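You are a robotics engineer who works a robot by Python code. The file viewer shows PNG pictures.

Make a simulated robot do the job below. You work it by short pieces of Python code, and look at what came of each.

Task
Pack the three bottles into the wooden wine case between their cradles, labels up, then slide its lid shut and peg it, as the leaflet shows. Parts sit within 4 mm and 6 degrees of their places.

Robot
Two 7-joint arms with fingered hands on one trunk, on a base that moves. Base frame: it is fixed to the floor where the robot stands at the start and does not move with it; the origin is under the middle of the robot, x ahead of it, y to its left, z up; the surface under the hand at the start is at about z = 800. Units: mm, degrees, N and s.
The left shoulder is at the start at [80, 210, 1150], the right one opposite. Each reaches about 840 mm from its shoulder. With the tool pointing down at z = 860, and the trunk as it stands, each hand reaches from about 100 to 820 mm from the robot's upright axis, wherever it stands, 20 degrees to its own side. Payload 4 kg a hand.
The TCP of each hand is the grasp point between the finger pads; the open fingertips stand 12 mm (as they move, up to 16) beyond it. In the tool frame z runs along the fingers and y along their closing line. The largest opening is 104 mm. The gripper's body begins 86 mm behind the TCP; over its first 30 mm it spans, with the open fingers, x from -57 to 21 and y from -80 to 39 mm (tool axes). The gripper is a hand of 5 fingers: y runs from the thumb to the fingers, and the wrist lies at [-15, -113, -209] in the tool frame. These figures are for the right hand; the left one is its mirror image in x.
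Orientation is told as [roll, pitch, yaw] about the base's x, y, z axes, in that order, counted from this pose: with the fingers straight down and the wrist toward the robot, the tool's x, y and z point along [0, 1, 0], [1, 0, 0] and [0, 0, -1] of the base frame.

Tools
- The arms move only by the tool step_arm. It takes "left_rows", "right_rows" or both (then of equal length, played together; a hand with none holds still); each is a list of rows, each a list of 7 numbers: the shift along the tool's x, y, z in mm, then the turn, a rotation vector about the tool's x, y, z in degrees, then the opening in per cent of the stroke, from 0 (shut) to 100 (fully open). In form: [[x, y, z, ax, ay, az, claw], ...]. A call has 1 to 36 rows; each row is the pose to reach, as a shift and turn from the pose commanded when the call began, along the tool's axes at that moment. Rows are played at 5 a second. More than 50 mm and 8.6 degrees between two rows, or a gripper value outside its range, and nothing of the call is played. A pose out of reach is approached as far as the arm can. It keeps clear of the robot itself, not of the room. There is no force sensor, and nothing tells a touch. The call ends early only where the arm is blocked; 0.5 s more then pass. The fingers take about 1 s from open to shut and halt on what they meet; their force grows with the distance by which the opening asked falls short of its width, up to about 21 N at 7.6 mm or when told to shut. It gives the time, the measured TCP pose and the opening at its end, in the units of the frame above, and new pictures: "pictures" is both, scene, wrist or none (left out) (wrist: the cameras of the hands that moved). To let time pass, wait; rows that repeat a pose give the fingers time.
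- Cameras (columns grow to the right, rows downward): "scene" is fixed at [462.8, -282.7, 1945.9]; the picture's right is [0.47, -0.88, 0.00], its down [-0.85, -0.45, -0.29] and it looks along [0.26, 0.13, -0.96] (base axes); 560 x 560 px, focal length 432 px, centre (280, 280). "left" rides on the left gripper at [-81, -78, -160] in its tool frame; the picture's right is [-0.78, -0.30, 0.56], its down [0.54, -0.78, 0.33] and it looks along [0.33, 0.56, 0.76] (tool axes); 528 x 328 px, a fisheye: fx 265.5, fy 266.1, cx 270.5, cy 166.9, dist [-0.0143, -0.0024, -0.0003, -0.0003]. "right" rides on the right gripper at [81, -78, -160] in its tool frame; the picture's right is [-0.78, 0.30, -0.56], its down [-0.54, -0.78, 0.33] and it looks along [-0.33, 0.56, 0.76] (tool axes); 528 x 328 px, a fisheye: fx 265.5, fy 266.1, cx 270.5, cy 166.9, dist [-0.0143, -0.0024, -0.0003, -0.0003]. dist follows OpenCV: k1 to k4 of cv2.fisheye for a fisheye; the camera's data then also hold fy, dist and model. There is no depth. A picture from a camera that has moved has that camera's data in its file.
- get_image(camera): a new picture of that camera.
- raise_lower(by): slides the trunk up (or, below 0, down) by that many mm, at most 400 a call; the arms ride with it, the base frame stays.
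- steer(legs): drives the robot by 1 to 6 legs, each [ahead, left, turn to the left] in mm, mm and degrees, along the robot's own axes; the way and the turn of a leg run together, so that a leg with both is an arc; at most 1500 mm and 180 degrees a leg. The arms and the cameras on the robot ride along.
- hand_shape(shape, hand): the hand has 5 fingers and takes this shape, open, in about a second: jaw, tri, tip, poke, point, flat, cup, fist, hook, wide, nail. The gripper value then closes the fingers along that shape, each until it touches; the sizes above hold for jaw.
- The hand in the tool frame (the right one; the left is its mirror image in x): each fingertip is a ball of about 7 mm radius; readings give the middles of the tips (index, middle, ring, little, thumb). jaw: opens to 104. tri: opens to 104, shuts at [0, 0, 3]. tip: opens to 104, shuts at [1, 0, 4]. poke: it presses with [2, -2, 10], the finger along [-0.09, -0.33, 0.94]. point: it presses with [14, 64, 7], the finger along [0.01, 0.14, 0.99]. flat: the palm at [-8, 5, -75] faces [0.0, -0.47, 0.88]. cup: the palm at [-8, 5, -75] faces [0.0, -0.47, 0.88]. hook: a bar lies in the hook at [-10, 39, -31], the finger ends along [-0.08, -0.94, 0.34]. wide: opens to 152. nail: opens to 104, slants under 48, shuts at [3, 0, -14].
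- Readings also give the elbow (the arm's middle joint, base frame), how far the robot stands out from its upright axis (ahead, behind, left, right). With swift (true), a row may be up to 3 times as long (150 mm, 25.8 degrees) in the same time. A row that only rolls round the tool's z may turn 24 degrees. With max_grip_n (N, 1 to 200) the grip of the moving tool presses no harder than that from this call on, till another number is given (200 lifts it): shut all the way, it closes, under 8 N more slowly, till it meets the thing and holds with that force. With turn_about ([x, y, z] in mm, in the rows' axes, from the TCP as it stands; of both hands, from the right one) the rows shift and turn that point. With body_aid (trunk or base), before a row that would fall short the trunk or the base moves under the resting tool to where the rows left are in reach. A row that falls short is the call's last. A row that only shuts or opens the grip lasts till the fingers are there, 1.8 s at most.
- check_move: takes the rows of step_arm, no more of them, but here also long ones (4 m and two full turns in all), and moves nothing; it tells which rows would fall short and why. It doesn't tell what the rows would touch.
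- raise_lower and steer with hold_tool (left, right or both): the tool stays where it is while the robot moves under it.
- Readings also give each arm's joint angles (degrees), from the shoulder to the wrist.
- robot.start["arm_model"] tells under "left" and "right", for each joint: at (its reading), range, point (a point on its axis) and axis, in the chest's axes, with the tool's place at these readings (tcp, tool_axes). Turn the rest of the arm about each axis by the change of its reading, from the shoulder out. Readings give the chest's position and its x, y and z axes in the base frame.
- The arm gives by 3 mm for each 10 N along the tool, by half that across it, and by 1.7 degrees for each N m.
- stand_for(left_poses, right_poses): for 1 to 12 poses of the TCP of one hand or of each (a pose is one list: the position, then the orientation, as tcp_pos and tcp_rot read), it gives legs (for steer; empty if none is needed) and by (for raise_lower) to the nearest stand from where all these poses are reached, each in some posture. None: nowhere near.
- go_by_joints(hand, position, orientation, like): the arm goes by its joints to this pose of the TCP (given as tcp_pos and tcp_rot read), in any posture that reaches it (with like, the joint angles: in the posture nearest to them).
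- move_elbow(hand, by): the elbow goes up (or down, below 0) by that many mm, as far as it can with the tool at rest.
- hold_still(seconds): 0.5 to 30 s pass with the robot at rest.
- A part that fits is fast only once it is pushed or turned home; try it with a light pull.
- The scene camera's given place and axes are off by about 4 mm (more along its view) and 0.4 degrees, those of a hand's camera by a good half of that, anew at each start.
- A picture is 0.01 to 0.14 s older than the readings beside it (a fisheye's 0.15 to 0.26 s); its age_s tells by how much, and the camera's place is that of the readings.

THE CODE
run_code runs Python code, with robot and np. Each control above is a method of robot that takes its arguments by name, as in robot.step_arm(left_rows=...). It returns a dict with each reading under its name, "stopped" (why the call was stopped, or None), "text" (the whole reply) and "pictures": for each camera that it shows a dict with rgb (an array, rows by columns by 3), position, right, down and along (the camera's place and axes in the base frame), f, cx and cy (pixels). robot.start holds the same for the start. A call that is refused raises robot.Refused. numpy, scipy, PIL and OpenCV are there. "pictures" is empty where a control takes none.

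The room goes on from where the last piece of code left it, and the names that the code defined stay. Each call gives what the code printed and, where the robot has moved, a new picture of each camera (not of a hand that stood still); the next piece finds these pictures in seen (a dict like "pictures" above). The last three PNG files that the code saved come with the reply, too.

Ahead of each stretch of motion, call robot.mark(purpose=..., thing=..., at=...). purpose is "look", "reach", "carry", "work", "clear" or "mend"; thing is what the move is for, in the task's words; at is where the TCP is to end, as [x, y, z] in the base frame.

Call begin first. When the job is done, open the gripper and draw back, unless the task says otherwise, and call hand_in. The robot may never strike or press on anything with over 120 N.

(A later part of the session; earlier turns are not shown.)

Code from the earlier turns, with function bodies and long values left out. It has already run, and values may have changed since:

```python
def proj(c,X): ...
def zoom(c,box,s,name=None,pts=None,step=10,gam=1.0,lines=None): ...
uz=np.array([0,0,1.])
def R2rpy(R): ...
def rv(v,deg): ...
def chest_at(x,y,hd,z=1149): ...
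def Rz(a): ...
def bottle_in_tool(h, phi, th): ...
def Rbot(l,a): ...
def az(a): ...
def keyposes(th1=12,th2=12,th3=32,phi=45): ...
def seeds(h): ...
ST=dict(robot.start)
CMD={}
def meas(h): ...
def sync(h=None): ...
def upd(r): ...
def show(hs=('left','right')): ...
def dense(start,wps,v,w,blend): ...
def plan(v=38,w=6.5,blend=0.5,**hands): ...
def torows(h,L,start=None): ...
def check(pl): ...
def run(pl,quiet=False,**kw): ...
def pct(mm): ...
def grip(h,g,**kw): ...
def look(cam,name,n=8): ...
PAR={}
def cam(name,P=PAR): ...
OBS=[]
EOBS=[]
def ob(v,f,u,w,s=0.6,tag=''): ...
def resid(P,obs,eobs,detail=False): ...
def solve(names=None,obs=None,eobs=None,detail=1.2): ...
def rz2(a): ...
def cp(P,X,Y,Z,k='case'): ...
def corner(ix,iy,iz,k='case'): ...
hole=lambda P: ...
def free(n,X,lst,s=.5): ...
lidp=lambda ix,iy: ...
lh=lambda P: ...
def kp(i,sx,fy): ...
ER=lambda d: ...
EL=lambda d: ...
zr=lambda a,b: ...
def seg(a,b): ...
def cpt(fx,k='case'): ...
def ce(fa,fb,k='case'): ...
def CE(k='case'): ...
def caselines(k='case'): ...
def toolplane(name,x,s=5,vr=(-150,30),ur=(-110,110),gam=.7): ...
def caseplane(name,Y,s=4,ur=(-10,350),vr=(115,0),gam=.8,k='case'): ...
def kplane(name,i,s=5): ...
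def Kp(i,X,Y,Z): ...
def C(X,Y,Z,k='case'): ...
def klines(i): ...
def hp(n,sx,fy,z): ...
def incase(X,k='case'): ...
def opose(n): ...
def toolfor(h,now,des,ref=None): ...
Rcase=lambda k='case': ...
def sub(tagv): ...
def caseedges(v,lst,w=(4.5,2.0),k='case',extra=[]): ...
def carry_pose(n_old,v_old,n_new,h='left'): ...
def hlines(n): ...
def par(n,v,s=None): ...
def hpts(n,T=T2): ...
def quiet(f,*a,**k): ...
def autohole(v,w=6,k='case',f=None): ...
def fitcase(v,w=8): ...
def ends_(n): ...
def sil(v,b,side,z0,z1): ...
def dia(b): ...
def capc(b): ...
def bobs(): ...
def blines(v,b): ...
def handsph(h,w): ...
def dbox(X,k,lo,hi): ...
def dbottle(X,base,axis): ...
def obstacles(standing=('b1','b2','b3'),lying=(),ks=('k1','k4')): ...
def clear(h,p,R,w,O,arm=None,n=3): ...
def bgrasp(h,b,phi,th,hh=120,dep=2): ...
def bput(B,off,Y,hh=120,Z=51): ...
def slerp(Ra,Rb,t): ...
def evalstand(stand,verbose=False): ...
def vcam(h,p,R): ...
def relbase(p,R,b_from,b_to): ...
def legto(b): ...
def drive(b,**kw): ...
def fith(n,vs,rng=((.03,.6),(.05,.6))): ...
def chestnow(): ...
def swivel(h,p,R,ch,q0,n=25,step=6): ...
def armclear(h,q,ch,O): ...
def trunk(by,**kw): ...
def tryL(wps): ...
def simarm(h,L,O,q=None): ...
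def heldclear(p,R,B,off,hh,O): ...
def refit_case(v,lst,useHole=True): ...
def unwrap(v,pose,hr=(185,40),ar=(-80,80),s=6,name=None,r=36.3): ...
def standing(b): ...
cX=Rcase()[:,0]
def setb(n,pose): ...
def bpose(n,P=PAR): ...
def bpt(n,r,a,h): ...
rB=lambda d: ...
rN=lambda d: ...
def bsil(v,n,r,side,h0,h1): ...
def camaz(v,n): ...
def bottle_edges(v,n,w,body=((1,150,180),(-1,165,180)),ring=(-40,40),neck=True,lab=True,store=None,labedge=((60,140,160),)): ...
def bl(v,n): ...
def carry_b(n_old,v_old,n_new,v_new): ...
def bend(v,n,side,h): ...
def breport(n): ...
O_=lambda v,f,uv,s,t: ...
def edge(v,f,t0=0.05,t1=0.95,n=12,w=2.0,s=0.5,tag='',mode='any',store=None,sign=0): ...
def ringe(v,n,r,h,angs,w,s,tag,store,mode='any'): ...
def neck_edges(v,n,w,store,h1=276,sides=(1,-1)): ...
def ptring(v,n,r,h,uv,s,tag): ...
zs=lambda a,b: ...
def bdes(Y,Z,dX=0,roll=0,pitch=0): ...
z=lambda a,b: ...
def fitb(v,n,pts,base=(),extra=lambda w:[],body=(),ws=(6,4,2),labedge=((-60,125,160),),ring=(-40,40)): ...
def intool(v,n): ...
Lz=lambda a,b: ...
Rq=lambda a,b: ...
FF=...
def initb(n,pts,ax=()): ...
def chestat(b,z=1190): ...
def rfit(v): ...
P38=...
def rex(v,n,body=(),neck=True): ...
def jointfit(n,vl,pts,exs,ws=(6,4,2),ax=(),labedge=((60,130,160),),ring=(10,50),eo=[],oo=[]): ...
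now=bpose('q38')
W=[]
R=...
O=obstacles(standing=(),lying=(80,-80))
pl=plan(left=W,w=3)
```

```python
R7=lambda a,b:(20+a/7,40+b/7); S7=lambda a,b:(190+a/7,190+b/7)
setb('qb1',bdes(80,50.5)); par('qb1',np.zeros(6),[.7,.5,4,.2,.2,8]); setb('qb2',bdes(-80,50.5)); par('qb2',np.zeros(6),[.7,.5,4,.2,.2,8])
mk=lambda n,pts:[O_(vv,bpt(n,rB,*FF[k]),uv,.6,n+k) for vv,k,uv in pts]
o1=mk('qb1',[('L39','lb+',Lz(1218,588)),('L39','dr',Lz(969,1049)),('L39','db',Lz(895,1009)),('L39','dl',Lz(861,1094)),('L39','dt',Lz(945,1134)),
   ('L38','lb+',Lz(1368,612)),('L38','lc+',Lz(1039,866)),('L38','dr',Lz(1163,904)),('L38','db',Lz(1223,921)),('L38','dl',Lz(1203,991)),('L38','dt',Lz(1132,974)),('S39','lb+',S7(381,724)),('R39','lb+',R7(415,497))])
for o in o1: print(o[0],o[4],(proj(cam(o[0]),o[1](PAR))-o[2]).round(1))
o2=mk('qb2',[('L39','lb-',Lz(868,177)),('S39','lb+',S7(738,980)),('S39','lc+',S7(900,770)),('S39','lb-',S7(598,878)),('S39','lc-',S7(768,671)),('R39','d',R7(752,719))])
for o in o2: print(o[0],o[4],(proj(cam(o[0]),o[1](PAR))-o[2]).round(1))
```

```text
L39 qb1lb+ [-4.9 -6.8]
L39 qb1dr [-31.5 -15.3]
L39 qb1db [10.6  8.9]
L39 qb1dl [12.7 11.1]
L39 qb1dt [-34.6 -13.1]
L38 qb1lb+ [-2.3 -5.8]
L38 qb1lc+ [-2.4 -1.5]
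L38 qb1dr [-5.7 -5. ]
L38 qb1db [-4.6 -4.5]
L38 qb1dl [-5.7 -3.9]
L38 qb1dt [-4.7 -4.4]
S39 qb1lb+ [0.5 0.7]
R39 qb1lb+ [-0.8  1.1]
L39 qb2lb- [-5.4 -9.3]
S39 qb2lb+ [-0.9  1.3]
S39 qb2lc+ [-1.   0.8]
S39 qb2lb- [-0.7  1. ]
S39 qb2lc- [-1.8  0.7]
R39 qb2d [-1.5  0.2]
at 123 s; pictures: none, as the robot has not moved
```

```python
o1=mk('qb1',[('L39','lb+',Lz(1218,588)),('L39','db',Lz(969,1049)),('L39','dr',Lz(895,1009)),('L39','dt',Lz(861,1094)),('L39','dl',Lz(945,1134)),
   ('L38','lb+',Lz(1368,612)),('L38','lc+',Lz(1039,866)),('L38','dr',Lz(1163,904)),('L38','db',Lz(1223,921)),('L38','dl',Lz(1203,991)),('L38','dt',Lz(1132,974)),('S39','lb+',S7(381,724)),('R39','lb+',R7(415,497))])
P39=[('L39','lc+',Lz(715,772)),('R39','lc-',R7(682,533)),('R39','lb-',R7(1042,402)),('L39','dr',Lz(506,768)),('L39','dt',Lz(505,686))]
o3=mk('q39',P39)
par('v_L39',np.zeros(6),[1.5,1.5,2,.25,.25,.25]); par('v_L38',np.zeros(6),[1.5,1.5,2,.25,.25,.25])
NM=['q39','qb1','qb2','v_L39','v_L38']
quiet(solve,NM,o1+o2+o3+[O_('L39',bpt('q39',0,0,238),Lz(990,260),1.5,'ax'),O_('R39',bpt('q39',0,0,238),R7(412,612),1.5,'ax')],[],detail=False)
for w in (5,3,2):
    e=[]; neck_edges('L39','q39',w,e); bottle_edges('L39','q39',w,store=e,body=(),neck=False,labedge=((60,130,160),),ring=(10,50))
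    e+=rex('R39','q39',[(1,10,55),(-1,10,55)])(w)+rex('S39','q39')(w)
    for n in('qb1','qb2'): neck_edges('S39',n,2,e)
    bottle_edges('L39','qb1',w,store=e,body=(),neck=False,labedge=((60,68,150),),ring=(20,50))
    SD=quiet(solve,NM,o1+o2+o3,e,detail=False)
r=resid(PAR,o1+o2+o3,[],1.0); print(PAR['v_L39'],PAR['v_L38'],SD['q39'])
for n in NM[:3]: breport(n)
intool('L39','q39')
zoom(cam('L39'),(100,0,528,328),3.5,'a.png',lines=bl('L39','q39')+bl('L39','qb1')+bl('L39','qb2'),gam=.8)
zoom(cam('R39'),(20,40,250,200),7,'b.png',lines=bl('R39','q39')+bl('R39','qb1')+bl('R39','qb2'),gam=.8)
```

```text
no edge S39 foil
L39 qb1lb+ [-0.91 -2.17]
L39 qb1dr [-1.11 -0.74]
L38 qb1lb+ [ 0.86 -1.1 ]
L38 qb1dr [-1.01 -0.18]
L39 qb2lb- [ 0.36 -2.37]
S39 qb2lc- [-1.15  0.03]
[-3.33  1.6   1.72  0.03  0.14 -0.03] [-2.84 -0.2   0.02 -0.01  0.11  0.17] [0.47 0.49 0.27 0.19 0.2  0.73]
q39 base [319.88  -0.33  80.  ] h120 [199.88   0.44  79.66] top [24.89  1.57 79.16] label roll 0.1
qb1 base [24.17 80.03 49.72] h120 [144.17  79.62  49.13] top [319.17  79.03  48.27] label roll 5.5
qb2 base [ 26.34 -79.62  49.76] h120 [146.33 -80.14  49.38] top [321.33 -80.9   48.84] label roll 1.0
axis in tool [-0.84  0.01 -0.54] pitch 32.4 label [ 0.54  0.08 -0.84]
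   tip h 118.5  r 42.3 depth 0.6
   tip h 103.7  r 40.8 depth -8.8
   tip h 92.1  r 40.8 depth -20.1
   tip h 85.8  r 55.4 depth -39.5
   tip h 111.2  r 38.5 depth -4.1
at 123 s; pictures: a.png, b.png
```

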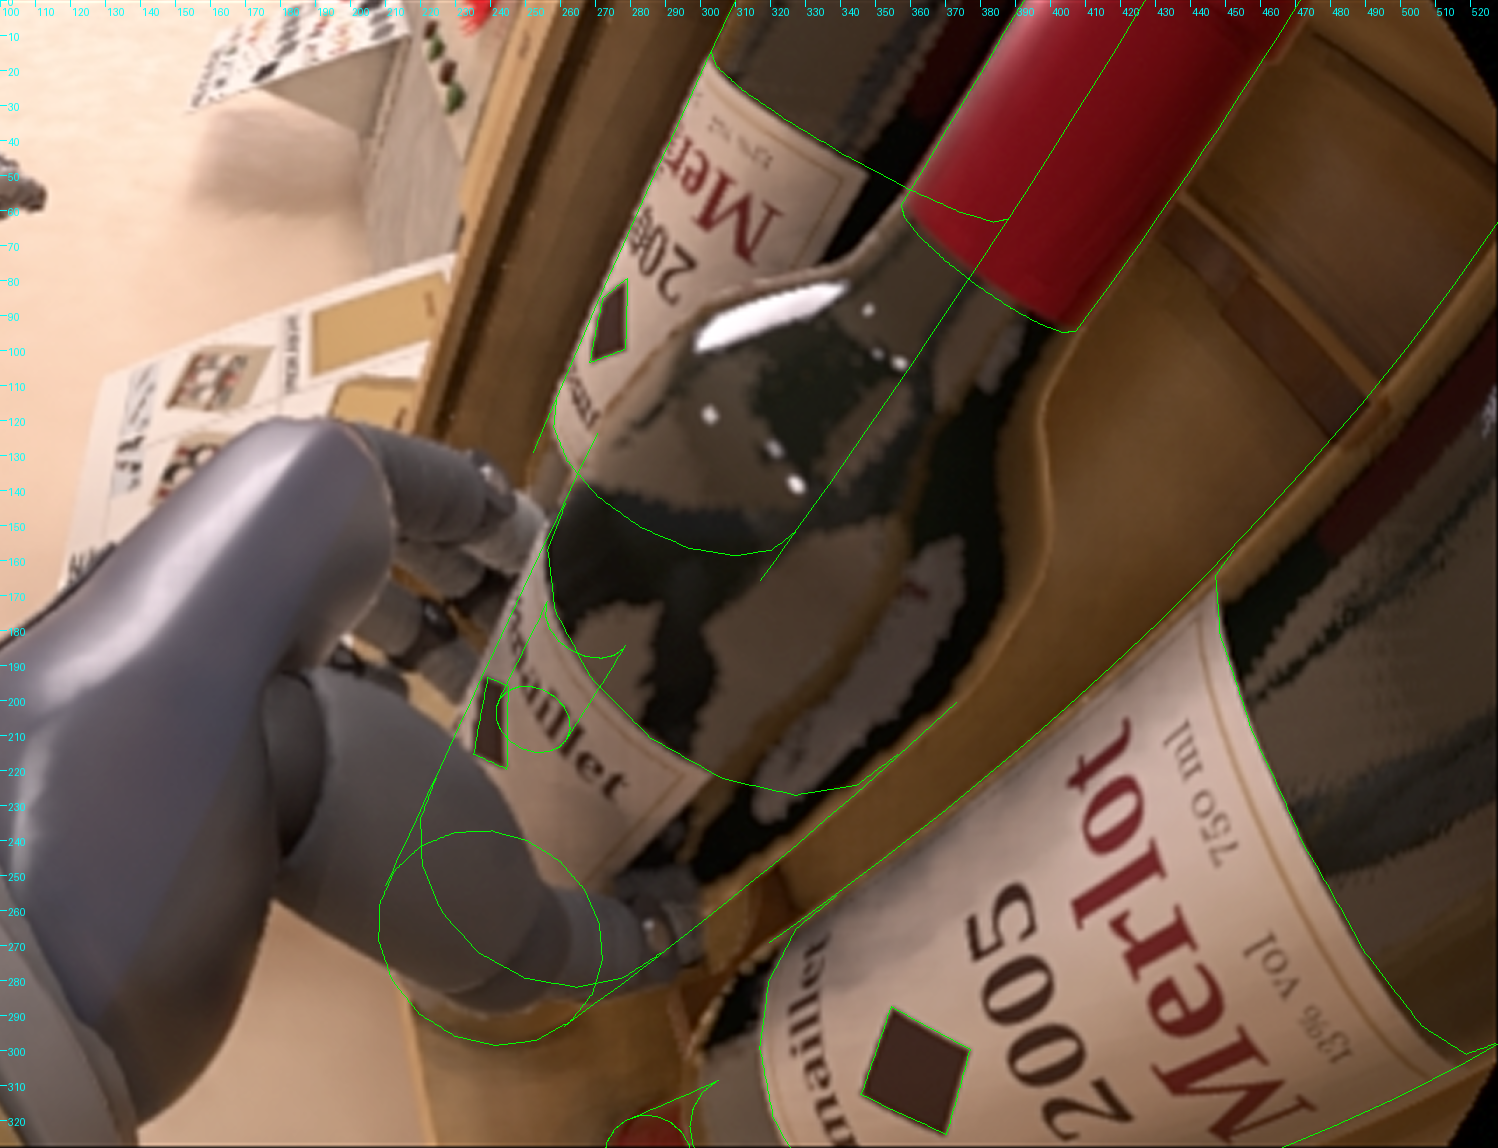

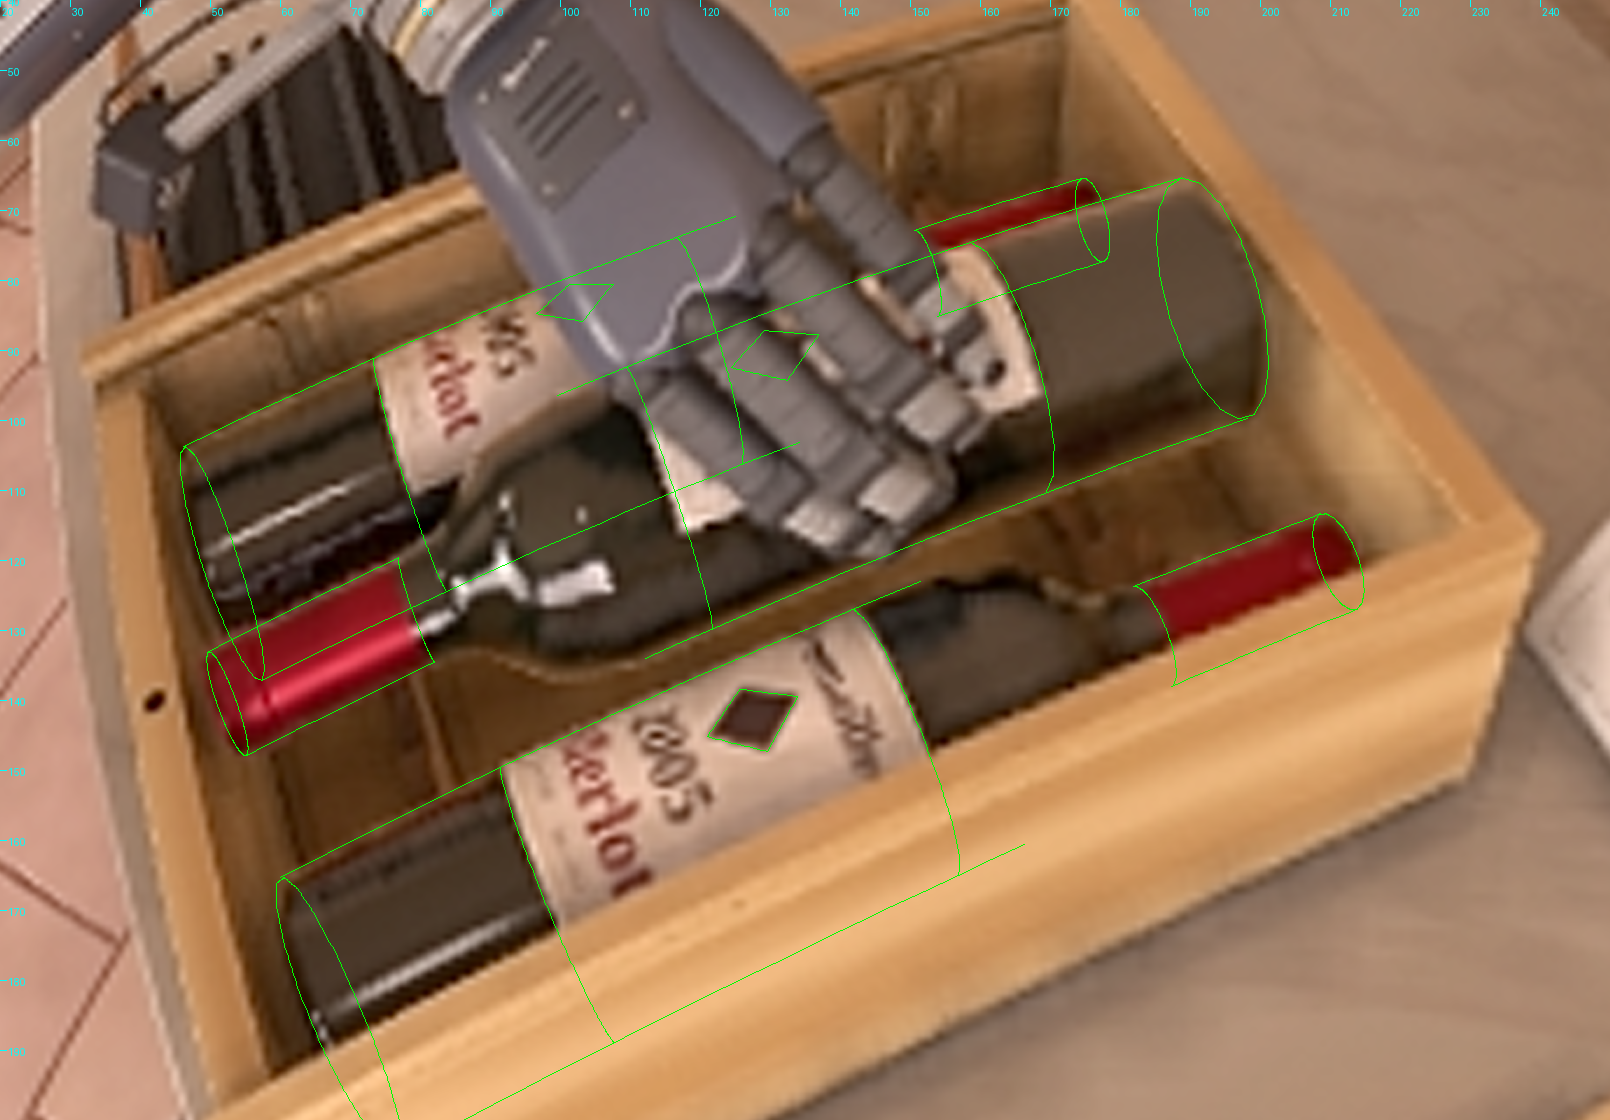

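```python
now=bpose('q39')
p1,R1=toolfor('left',now,bdes(0,70.2,roll=.8,dX=.3))
print(CMD['left'][0],p1,R2rpy(R1))
robot.mark(purpose='carry',thing='third bottle',at=[float(x) for x in p1])
run(plan(left=[(p1,R1,0,4)]))
look('left','L40'); look('right','R40'); carry_b('q39','L39','q40','L40'); par('v_L40',PAR['v_L39'].copy(),[1.5,1.5,1.5,.25,.25,.25]); rfit('R40')
zoom(cam('L40'),(100,0,528,328),3.5,'a.png',lines=bl('L40','q40')+bl('L40','qb1')+bl('L40','qb2'),gam=.8)
zoom(cam('R40'),(20,40,250,200),7,'b.png',lines=bl('R40','q40'),gam=.8)
```

```text
[ 782.51 -139.7   887.09] [ 781.42 -139.86  877.64] [ 32.64  -5.19 -99.54]
t 123.9 stopped None base [272.7, 7.0, -8.7] chest [275.4, 0.7, 1190.2]
left [ 782.8 -140.3  877.3] [32.6, -5.1, -99.7] w 61.6 | meas-cmd [ 1.38 -0.44 -0.34] [ 0.1   0.03 -0.16] 
   q [-36.8, 26.1, 19.1, 89.4, 24.4, -73.4, -82.9] elbow [457.4, 110.3, 912.7]
R40 [ 0.05  0.89  0.85  0.19 -0.03  0.02]
at 124 s; pictures: scene, left, a.png, b.png
```

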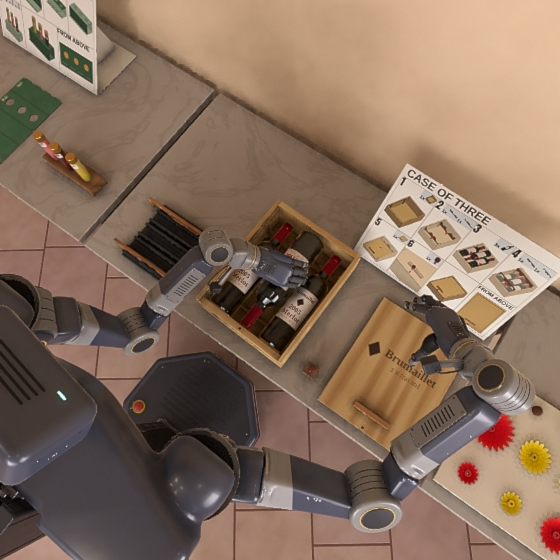

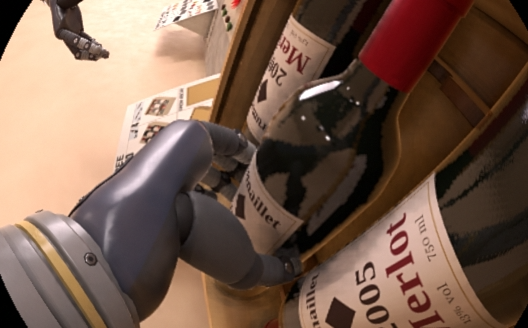

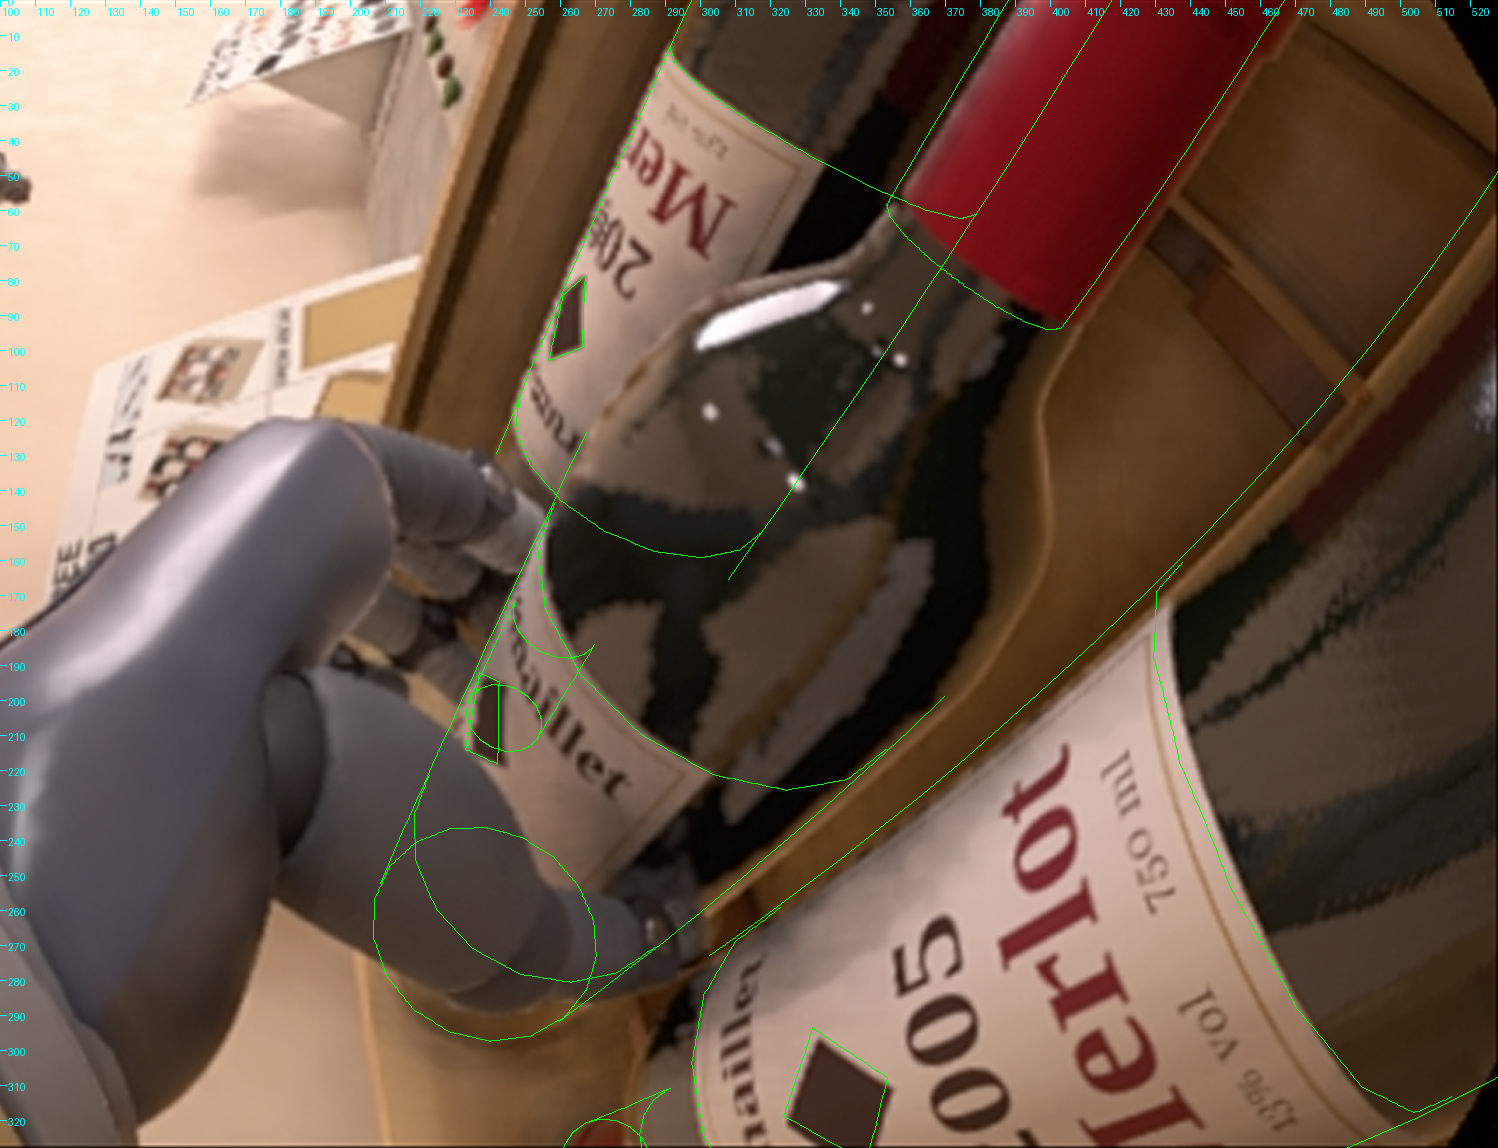

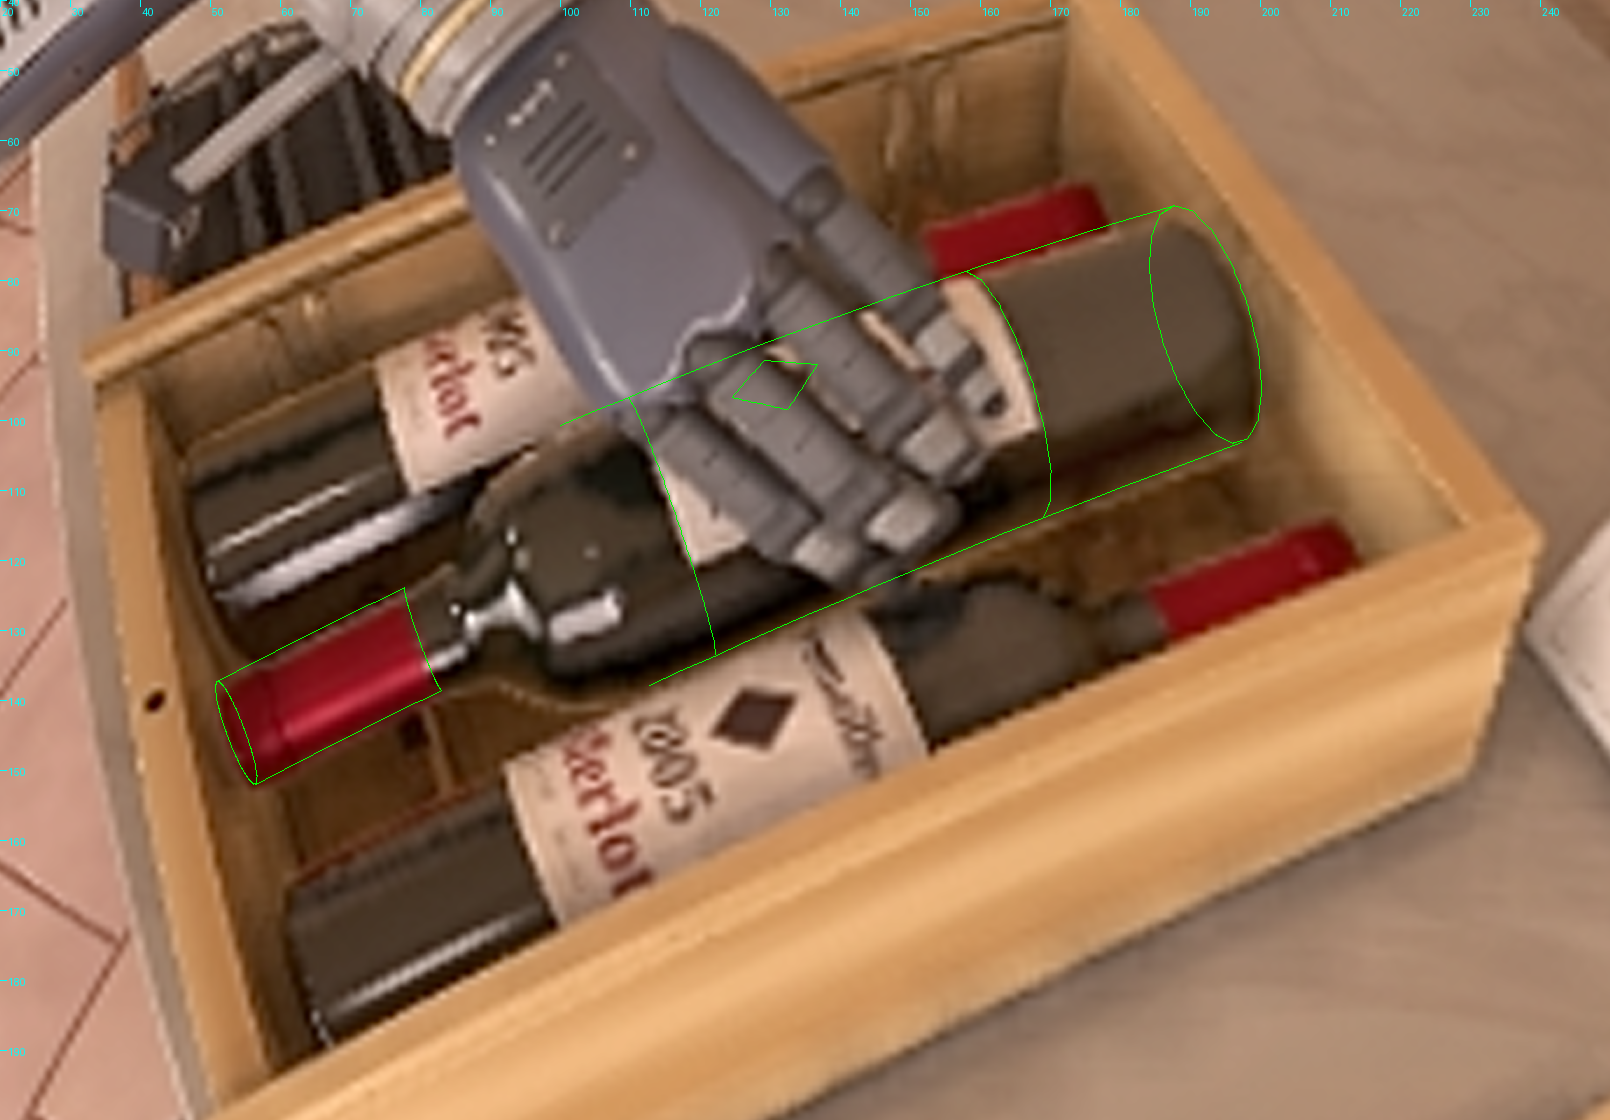

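```python
p,R,_=CMD['left']
robot.mark(purpose='carry',thing='third bottle',at=[float(x) for x in p])
run({'left':[(p,R,0),(p,R,0)]},max_grip_n=4); print(ST['left_fingertips'])
look('left','L41'); look('right','R41'); look('scene','S41'); par('v_L41',PAR['v_L39'].copy(),[1.5,1.5,1.5,.25,.25,.25]); rfit('R41')
setb('q41',bdes(0,49.5))
zoom(cam('L41'),(100,0,528,328),3.5,'a.png',lines=bl('L41','q41'),gam=.8)
zoom(cam('R41'),(20,40,250,200),7,'b.png',lines=bl('R41','q41'),gam=.8)
zoom(cam('S41'),(190,190,380,380),7,'c.png',lines=bl('S41','q41'),gam=.8)
```

```text
t 125.0 stopped None base [272.7, 7.0, -8.7] chest [273.6, 1.1, 1191.4]
left [ 780.3 -139.8  883.1] [33.0, -5.2, -99.5] w 44.4 | meas-cmd [-1.12  0.06  5.46] [-0.07 -0.35  0.08] 
   q [-36.8, 26.5, 19.0, 90.0, 24.1, -73.9, -82.4] elbow [459.5, 111.3, 910.4]
[[-6.2, 29.0, 3.0], [11.4, 28.9, 3.2], [28.5, 31.5, 0.2], [41.9, 27.8, -11.6], [2.7, -27.9, 2.0]]
R41 [ 0.14  1.21 -0.02  0.12  0.01  0.05]
at 125 s; pictures: scene, left, a.png, b.png, c.png
```

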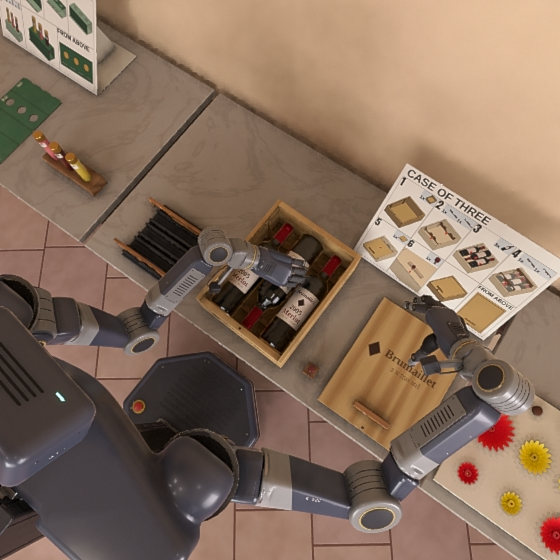

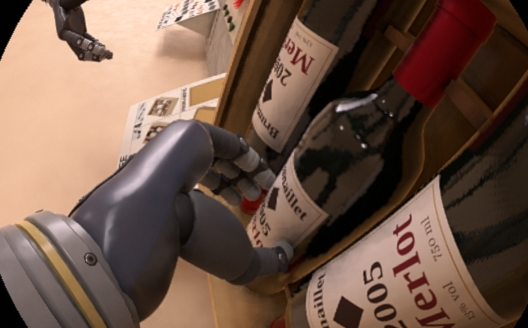

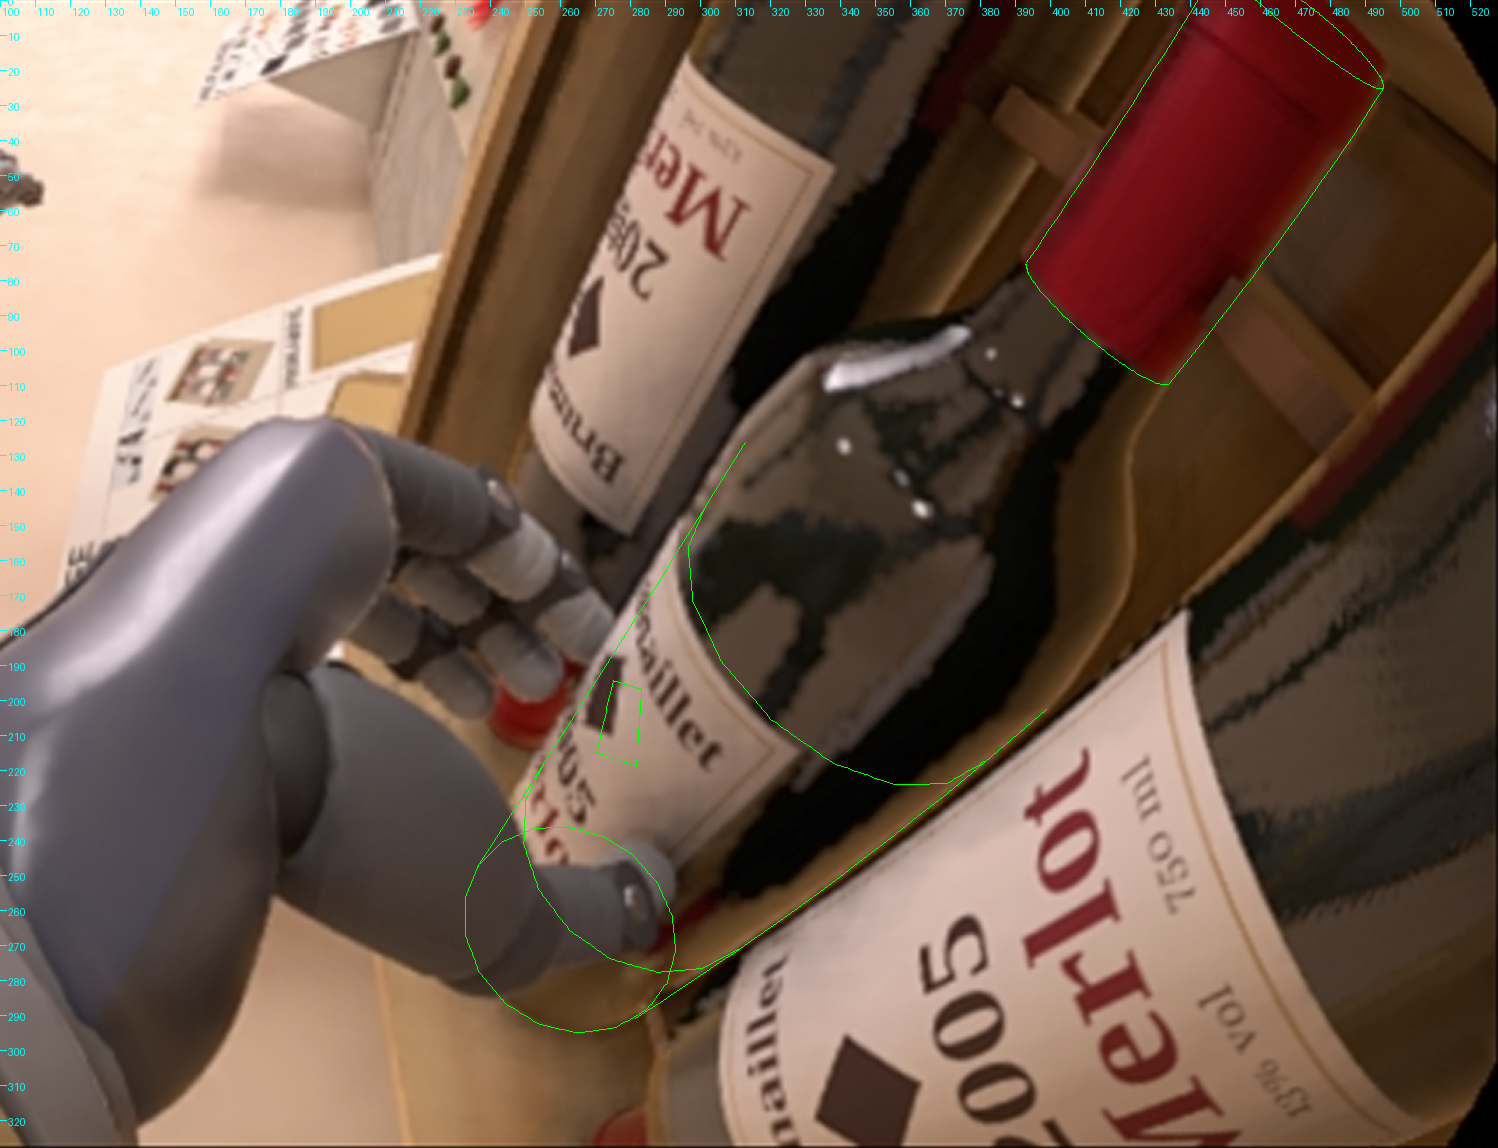

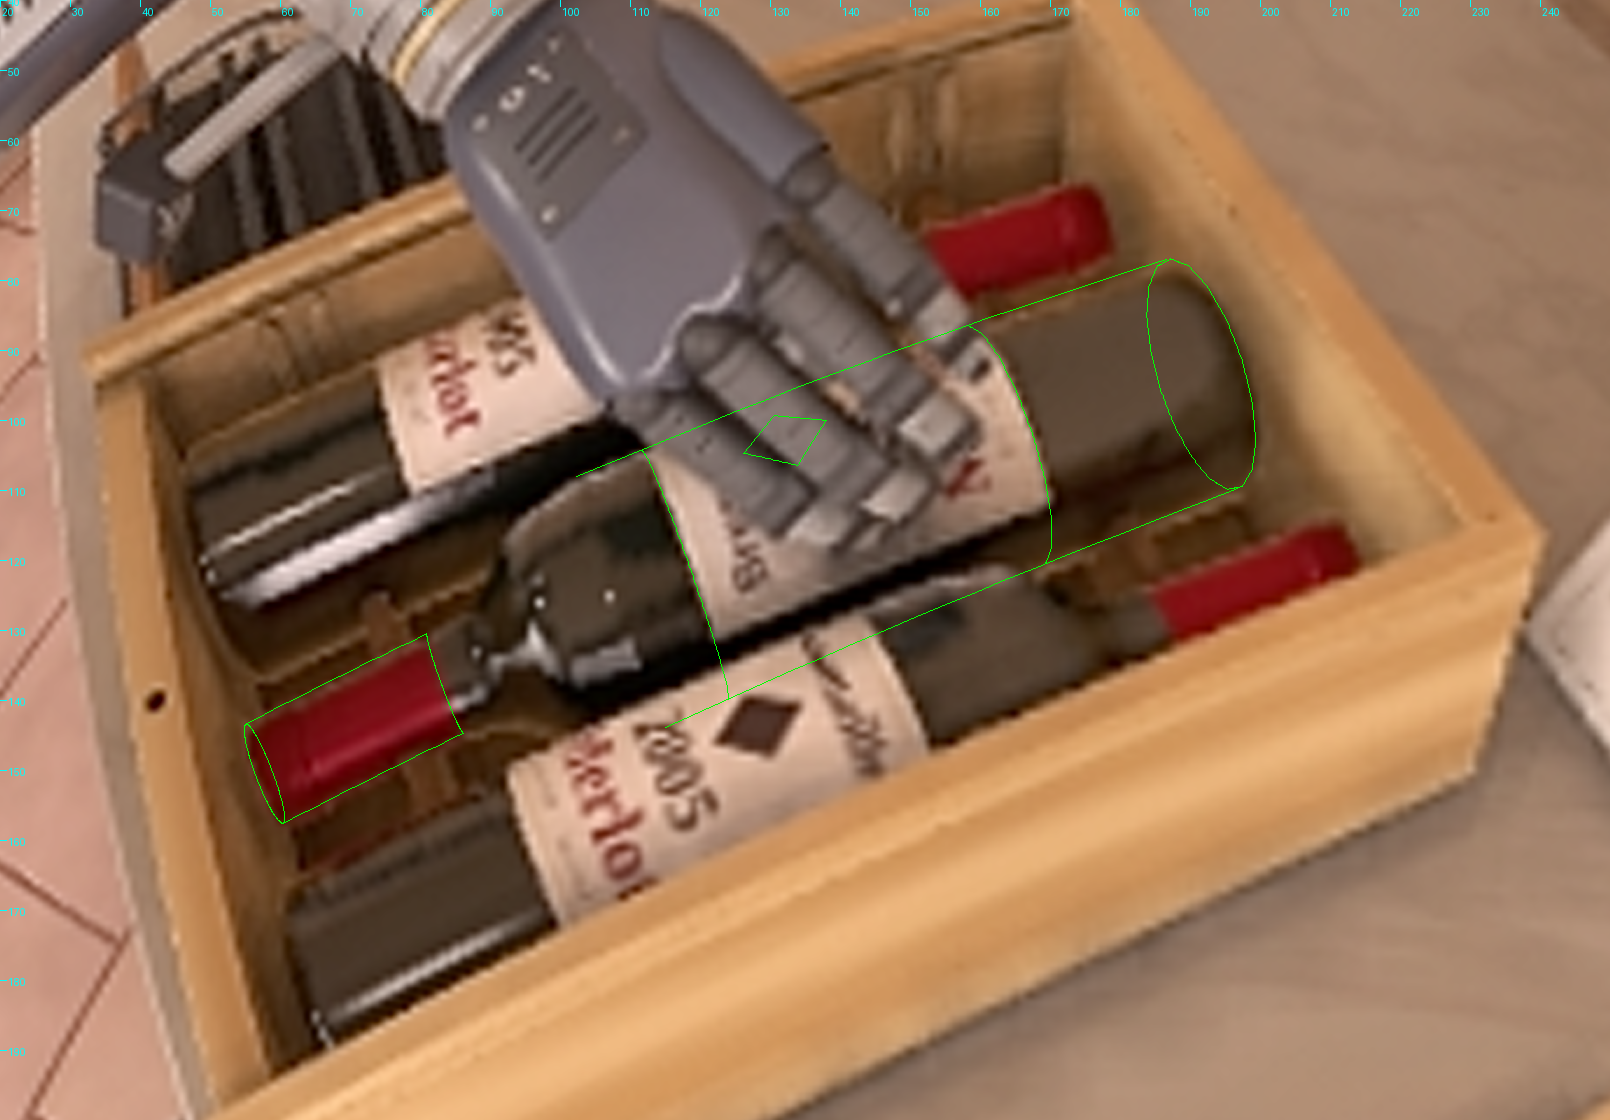

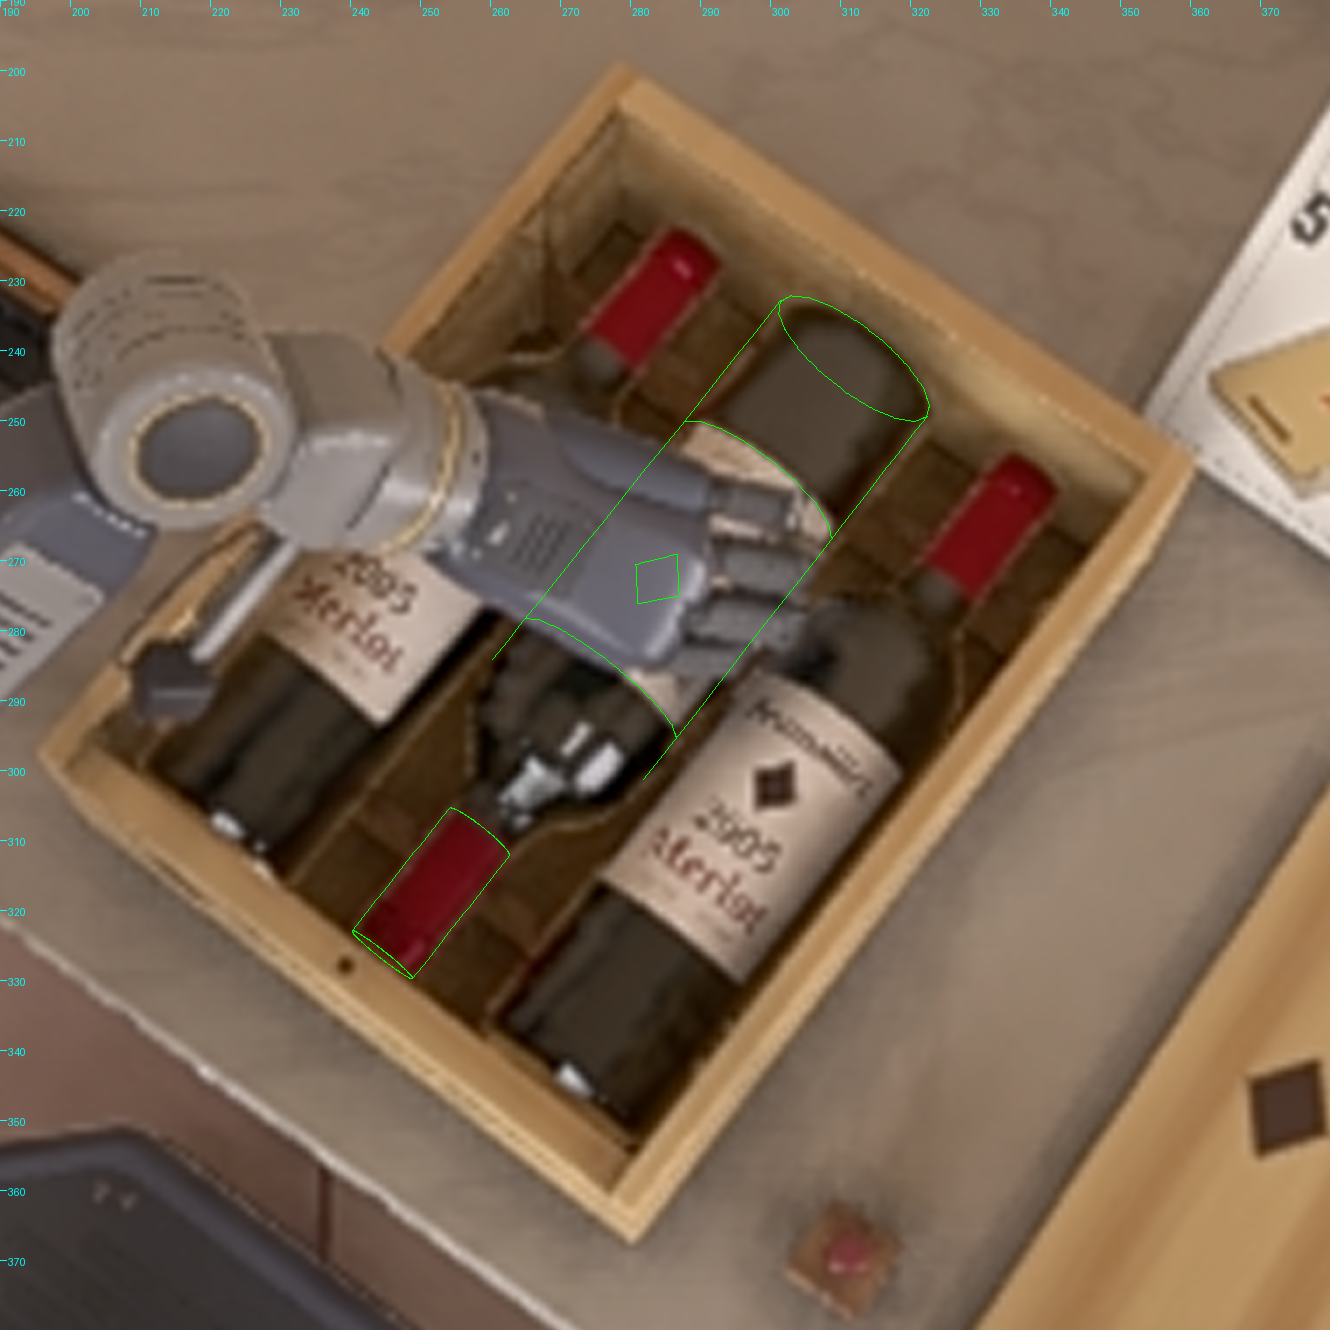

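```python
par('q41',np.zeros(6),[.7,.5,4,.2,.2,20])
o3=mk('q41',[('L41','lc+',Lz(803,748)),('L41','dr',Lz(614,735)),('L41','dt',Lz(620,660)),('L41','db',Lz(586,722)),('R41','lc-',R7(712,640)),('R41','lb-',R7(1052,505))])
o1=mk('qb1',[('L41','lb+',Lz(1186,605)),('L41','db',Lz(921,1083)),('L41','dr',Lz(846,1035)),('L41','dt',Lz(814,1120)),('S41','lb+',S7(381,724)),('R41','lb+',R7(417,497))])
o2=mk('qb2',[('L41','lb-',Lz(836,168)),('L41','lc-',Lz(628,535)),('L41','db',Lz(603,274)),('L41','dl',Lz(600,345)),('L41','dt',Lz(568,360)),('S41','lb+',S7(741,983)),('S41','lc+',S7(903,773)),('S41','lb-',S7(603,881)),('S41','d',S7(774,786)),('R41','d',R7(758,725))])
NM=['q41','qb1','qb2','v_L41']
for w in (4,2):
    e=[]; neck_edges('L41','q41',w,e,sides=(1,)); bottle_edges('L41','q41',w+3*(w>2),store=e,body=(),neck=False,labedge=(),ring=(10,50))
    e+=rex('R41','q41')(w)+rex('S41','q41')(w)
    for n in('qb1','qb2'): neck_edges('S41',n,2,e)
    SD=quiet(solve,NM,o1+o2+o3,e,detail=False)
r=resid(PAR,o1+o2+o3,[],1.0); print(PAR['v_L41'],SD['q41'])
for n in NM[:3]: breport(n)
intool('L41','q41')
zoom(cam('L41'),(100,0,528,328),3.5,'a.png',lines=bl('L41','q41')+bl('L41','qb1')+bl('L41','qb2'),gam=.8)
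```

```text
R41 qb1lb+ [-1.72 -0.79]
L41 q41dt [ 2.11 -0.26]
[-2.84  1.24 -0.55 -0.01  0.08  0.05] [0.38 0.35 0.27 0.14 0.15 0.65]
q41 base [319.38  -0.47  49.11] h120 [199.38  -0.58  48.91] top [24.38 -0.74 48.6 ] label roll -10.8
qb1 base [23.14 80.41 50.33] h120 [143.14  79.55  49.94] top [318.13  78.29  49.36] label roll 7.1
qb2 base [ 26.11 -80.01  50.28] h120 [146.11 -80.75  49.9 ] top [321.1  -81.82  49.34] label roll -1.6
axis in tool [-0.84  0.   -0.54] pitch 32.8 label [ 0.52  0.28 -0.81]
   tip h 121.0  r 41.6 depth -25.3
   tip h 106.1  r 47.9 depth -34.7
   tip h 93.3  r 58.6 depth -46.4
   tip h 88.5  r 71.2 depth -63.6
   tip h 113.8  r 39.0 depth -31.0
at 125 s; pictures: a.png
```

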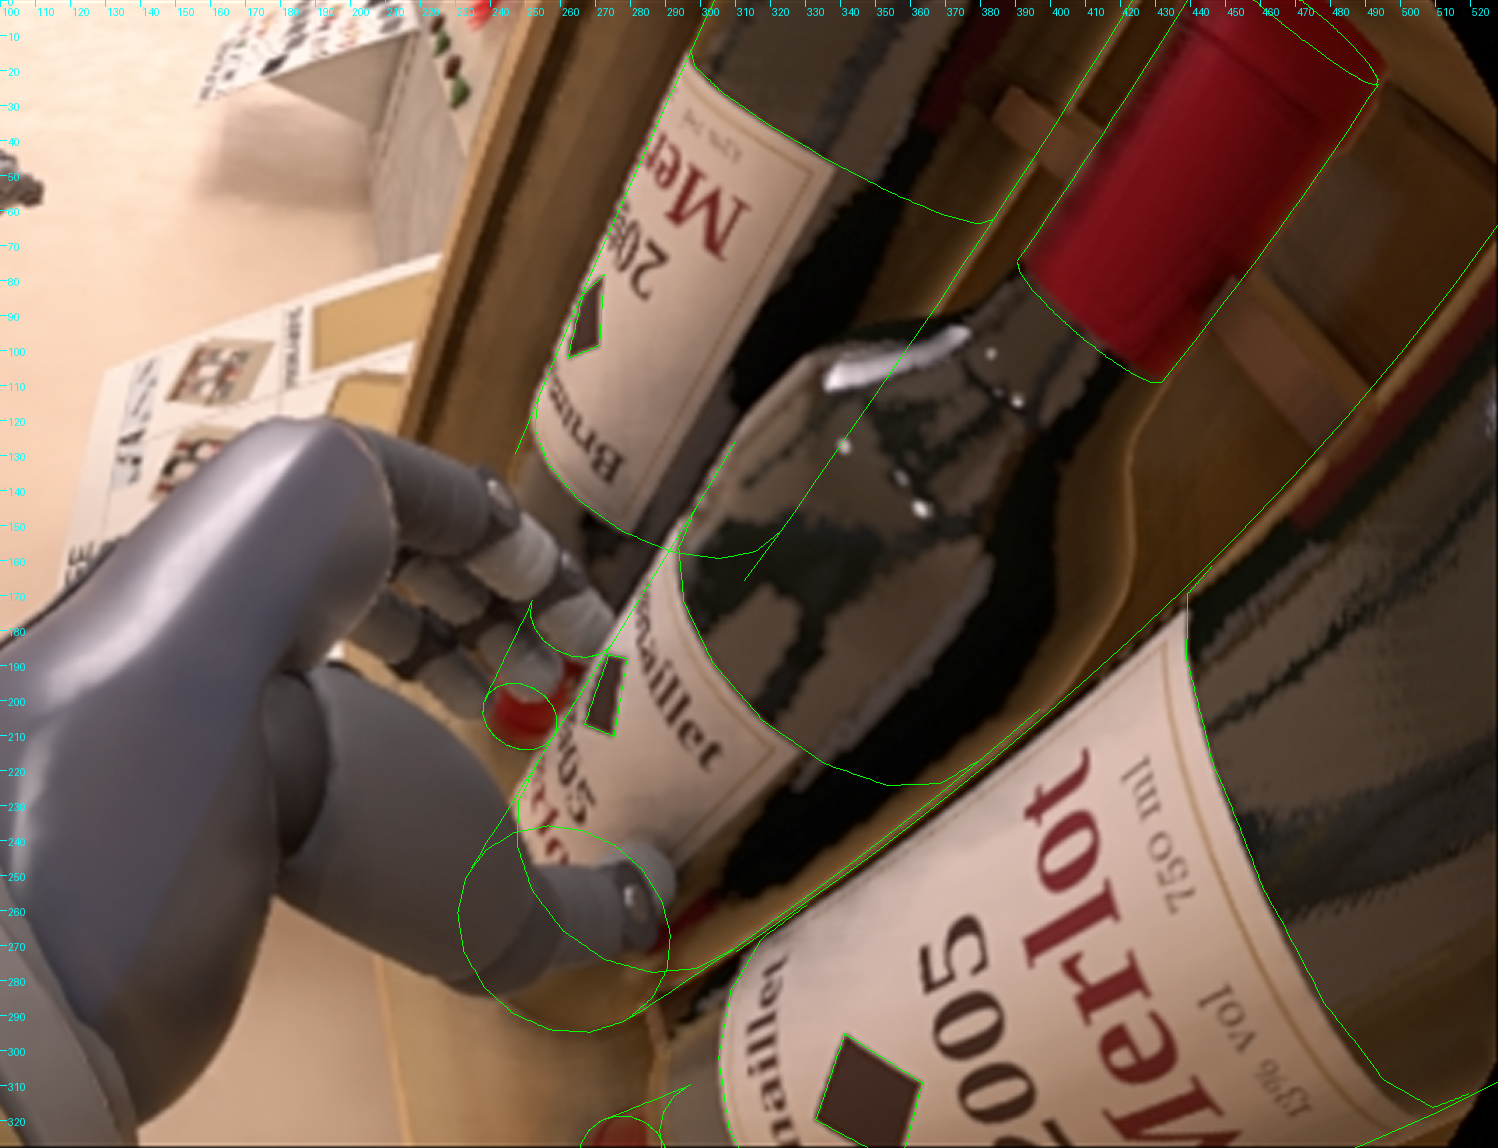

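```python
O=obstacles(standing=(),lying=(80,-80))
def rollabout(p,R,c,a,ang):
    Q=rv(a,ang); return c+Q@(p-c),Q@R
p,R,_=CMD['left']; pm,Rm=meas('left'); dcm=pm-p
c=C(200,-0.5,49)-dcm
L=[rollabout(p-uz*1.0,R,c,cX,-a)+(0,) for a in (0,2.5,5,7.5,10,12)]
simarm('left',[(p_+dcm,R_,44) for p_,R_,g in L],O); print(clear('left',L[-1][0]+dcm,L[-1][1],46,O,n=4))
r=check({'left':L}); print({k:v for k,v in r.items() if k not in('text','pictures')})
```

```text
0 [-36.  27.  19.  89.  24. -74. -83.] e0 elb [459. 111. 915.] (33, 'wallL') (9.8, 'lying-80', 0)
3 [-35.  24.  21.  89.  34. -70. -86.] e0 elb [451. 123. 909.] (33, 'wallL') (4.8, 'lying80', 21)
5 [-33.  22.  22.  89.  40. -69. -88.] e0 elb [446. 129. 907.] (33, 'wallL') (0.8, 'lying80', 21)
[(0.7, 'lying80', 21), (12.4, 'wallL', 45), (18.2, 'lying-80', 0), (29.8, 'wallF', 45)]
6 rows: every row is in reach
left fingertips at the last pose, as now bent (base frame): [[775.0, -163.0, 879.0], [789.0, -160.0, 888.0], [802.0, -162.0, 900.0], [809.0, -154.0, 916.0], [790.0, -109.0, 868.0]]
{'stopped': None, 'every row is in reach': '', 'left fingertips at the last pose, as now bent (base frame)': [[775.0, -163.0, 879.0], [789.0, -160.0, 888.0], [802.0, -162.0, 900.0], [809.0, -154.0, 916.0], [790.0, -109.0, 868.0]]}
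at 125 s; pictures: scene
```

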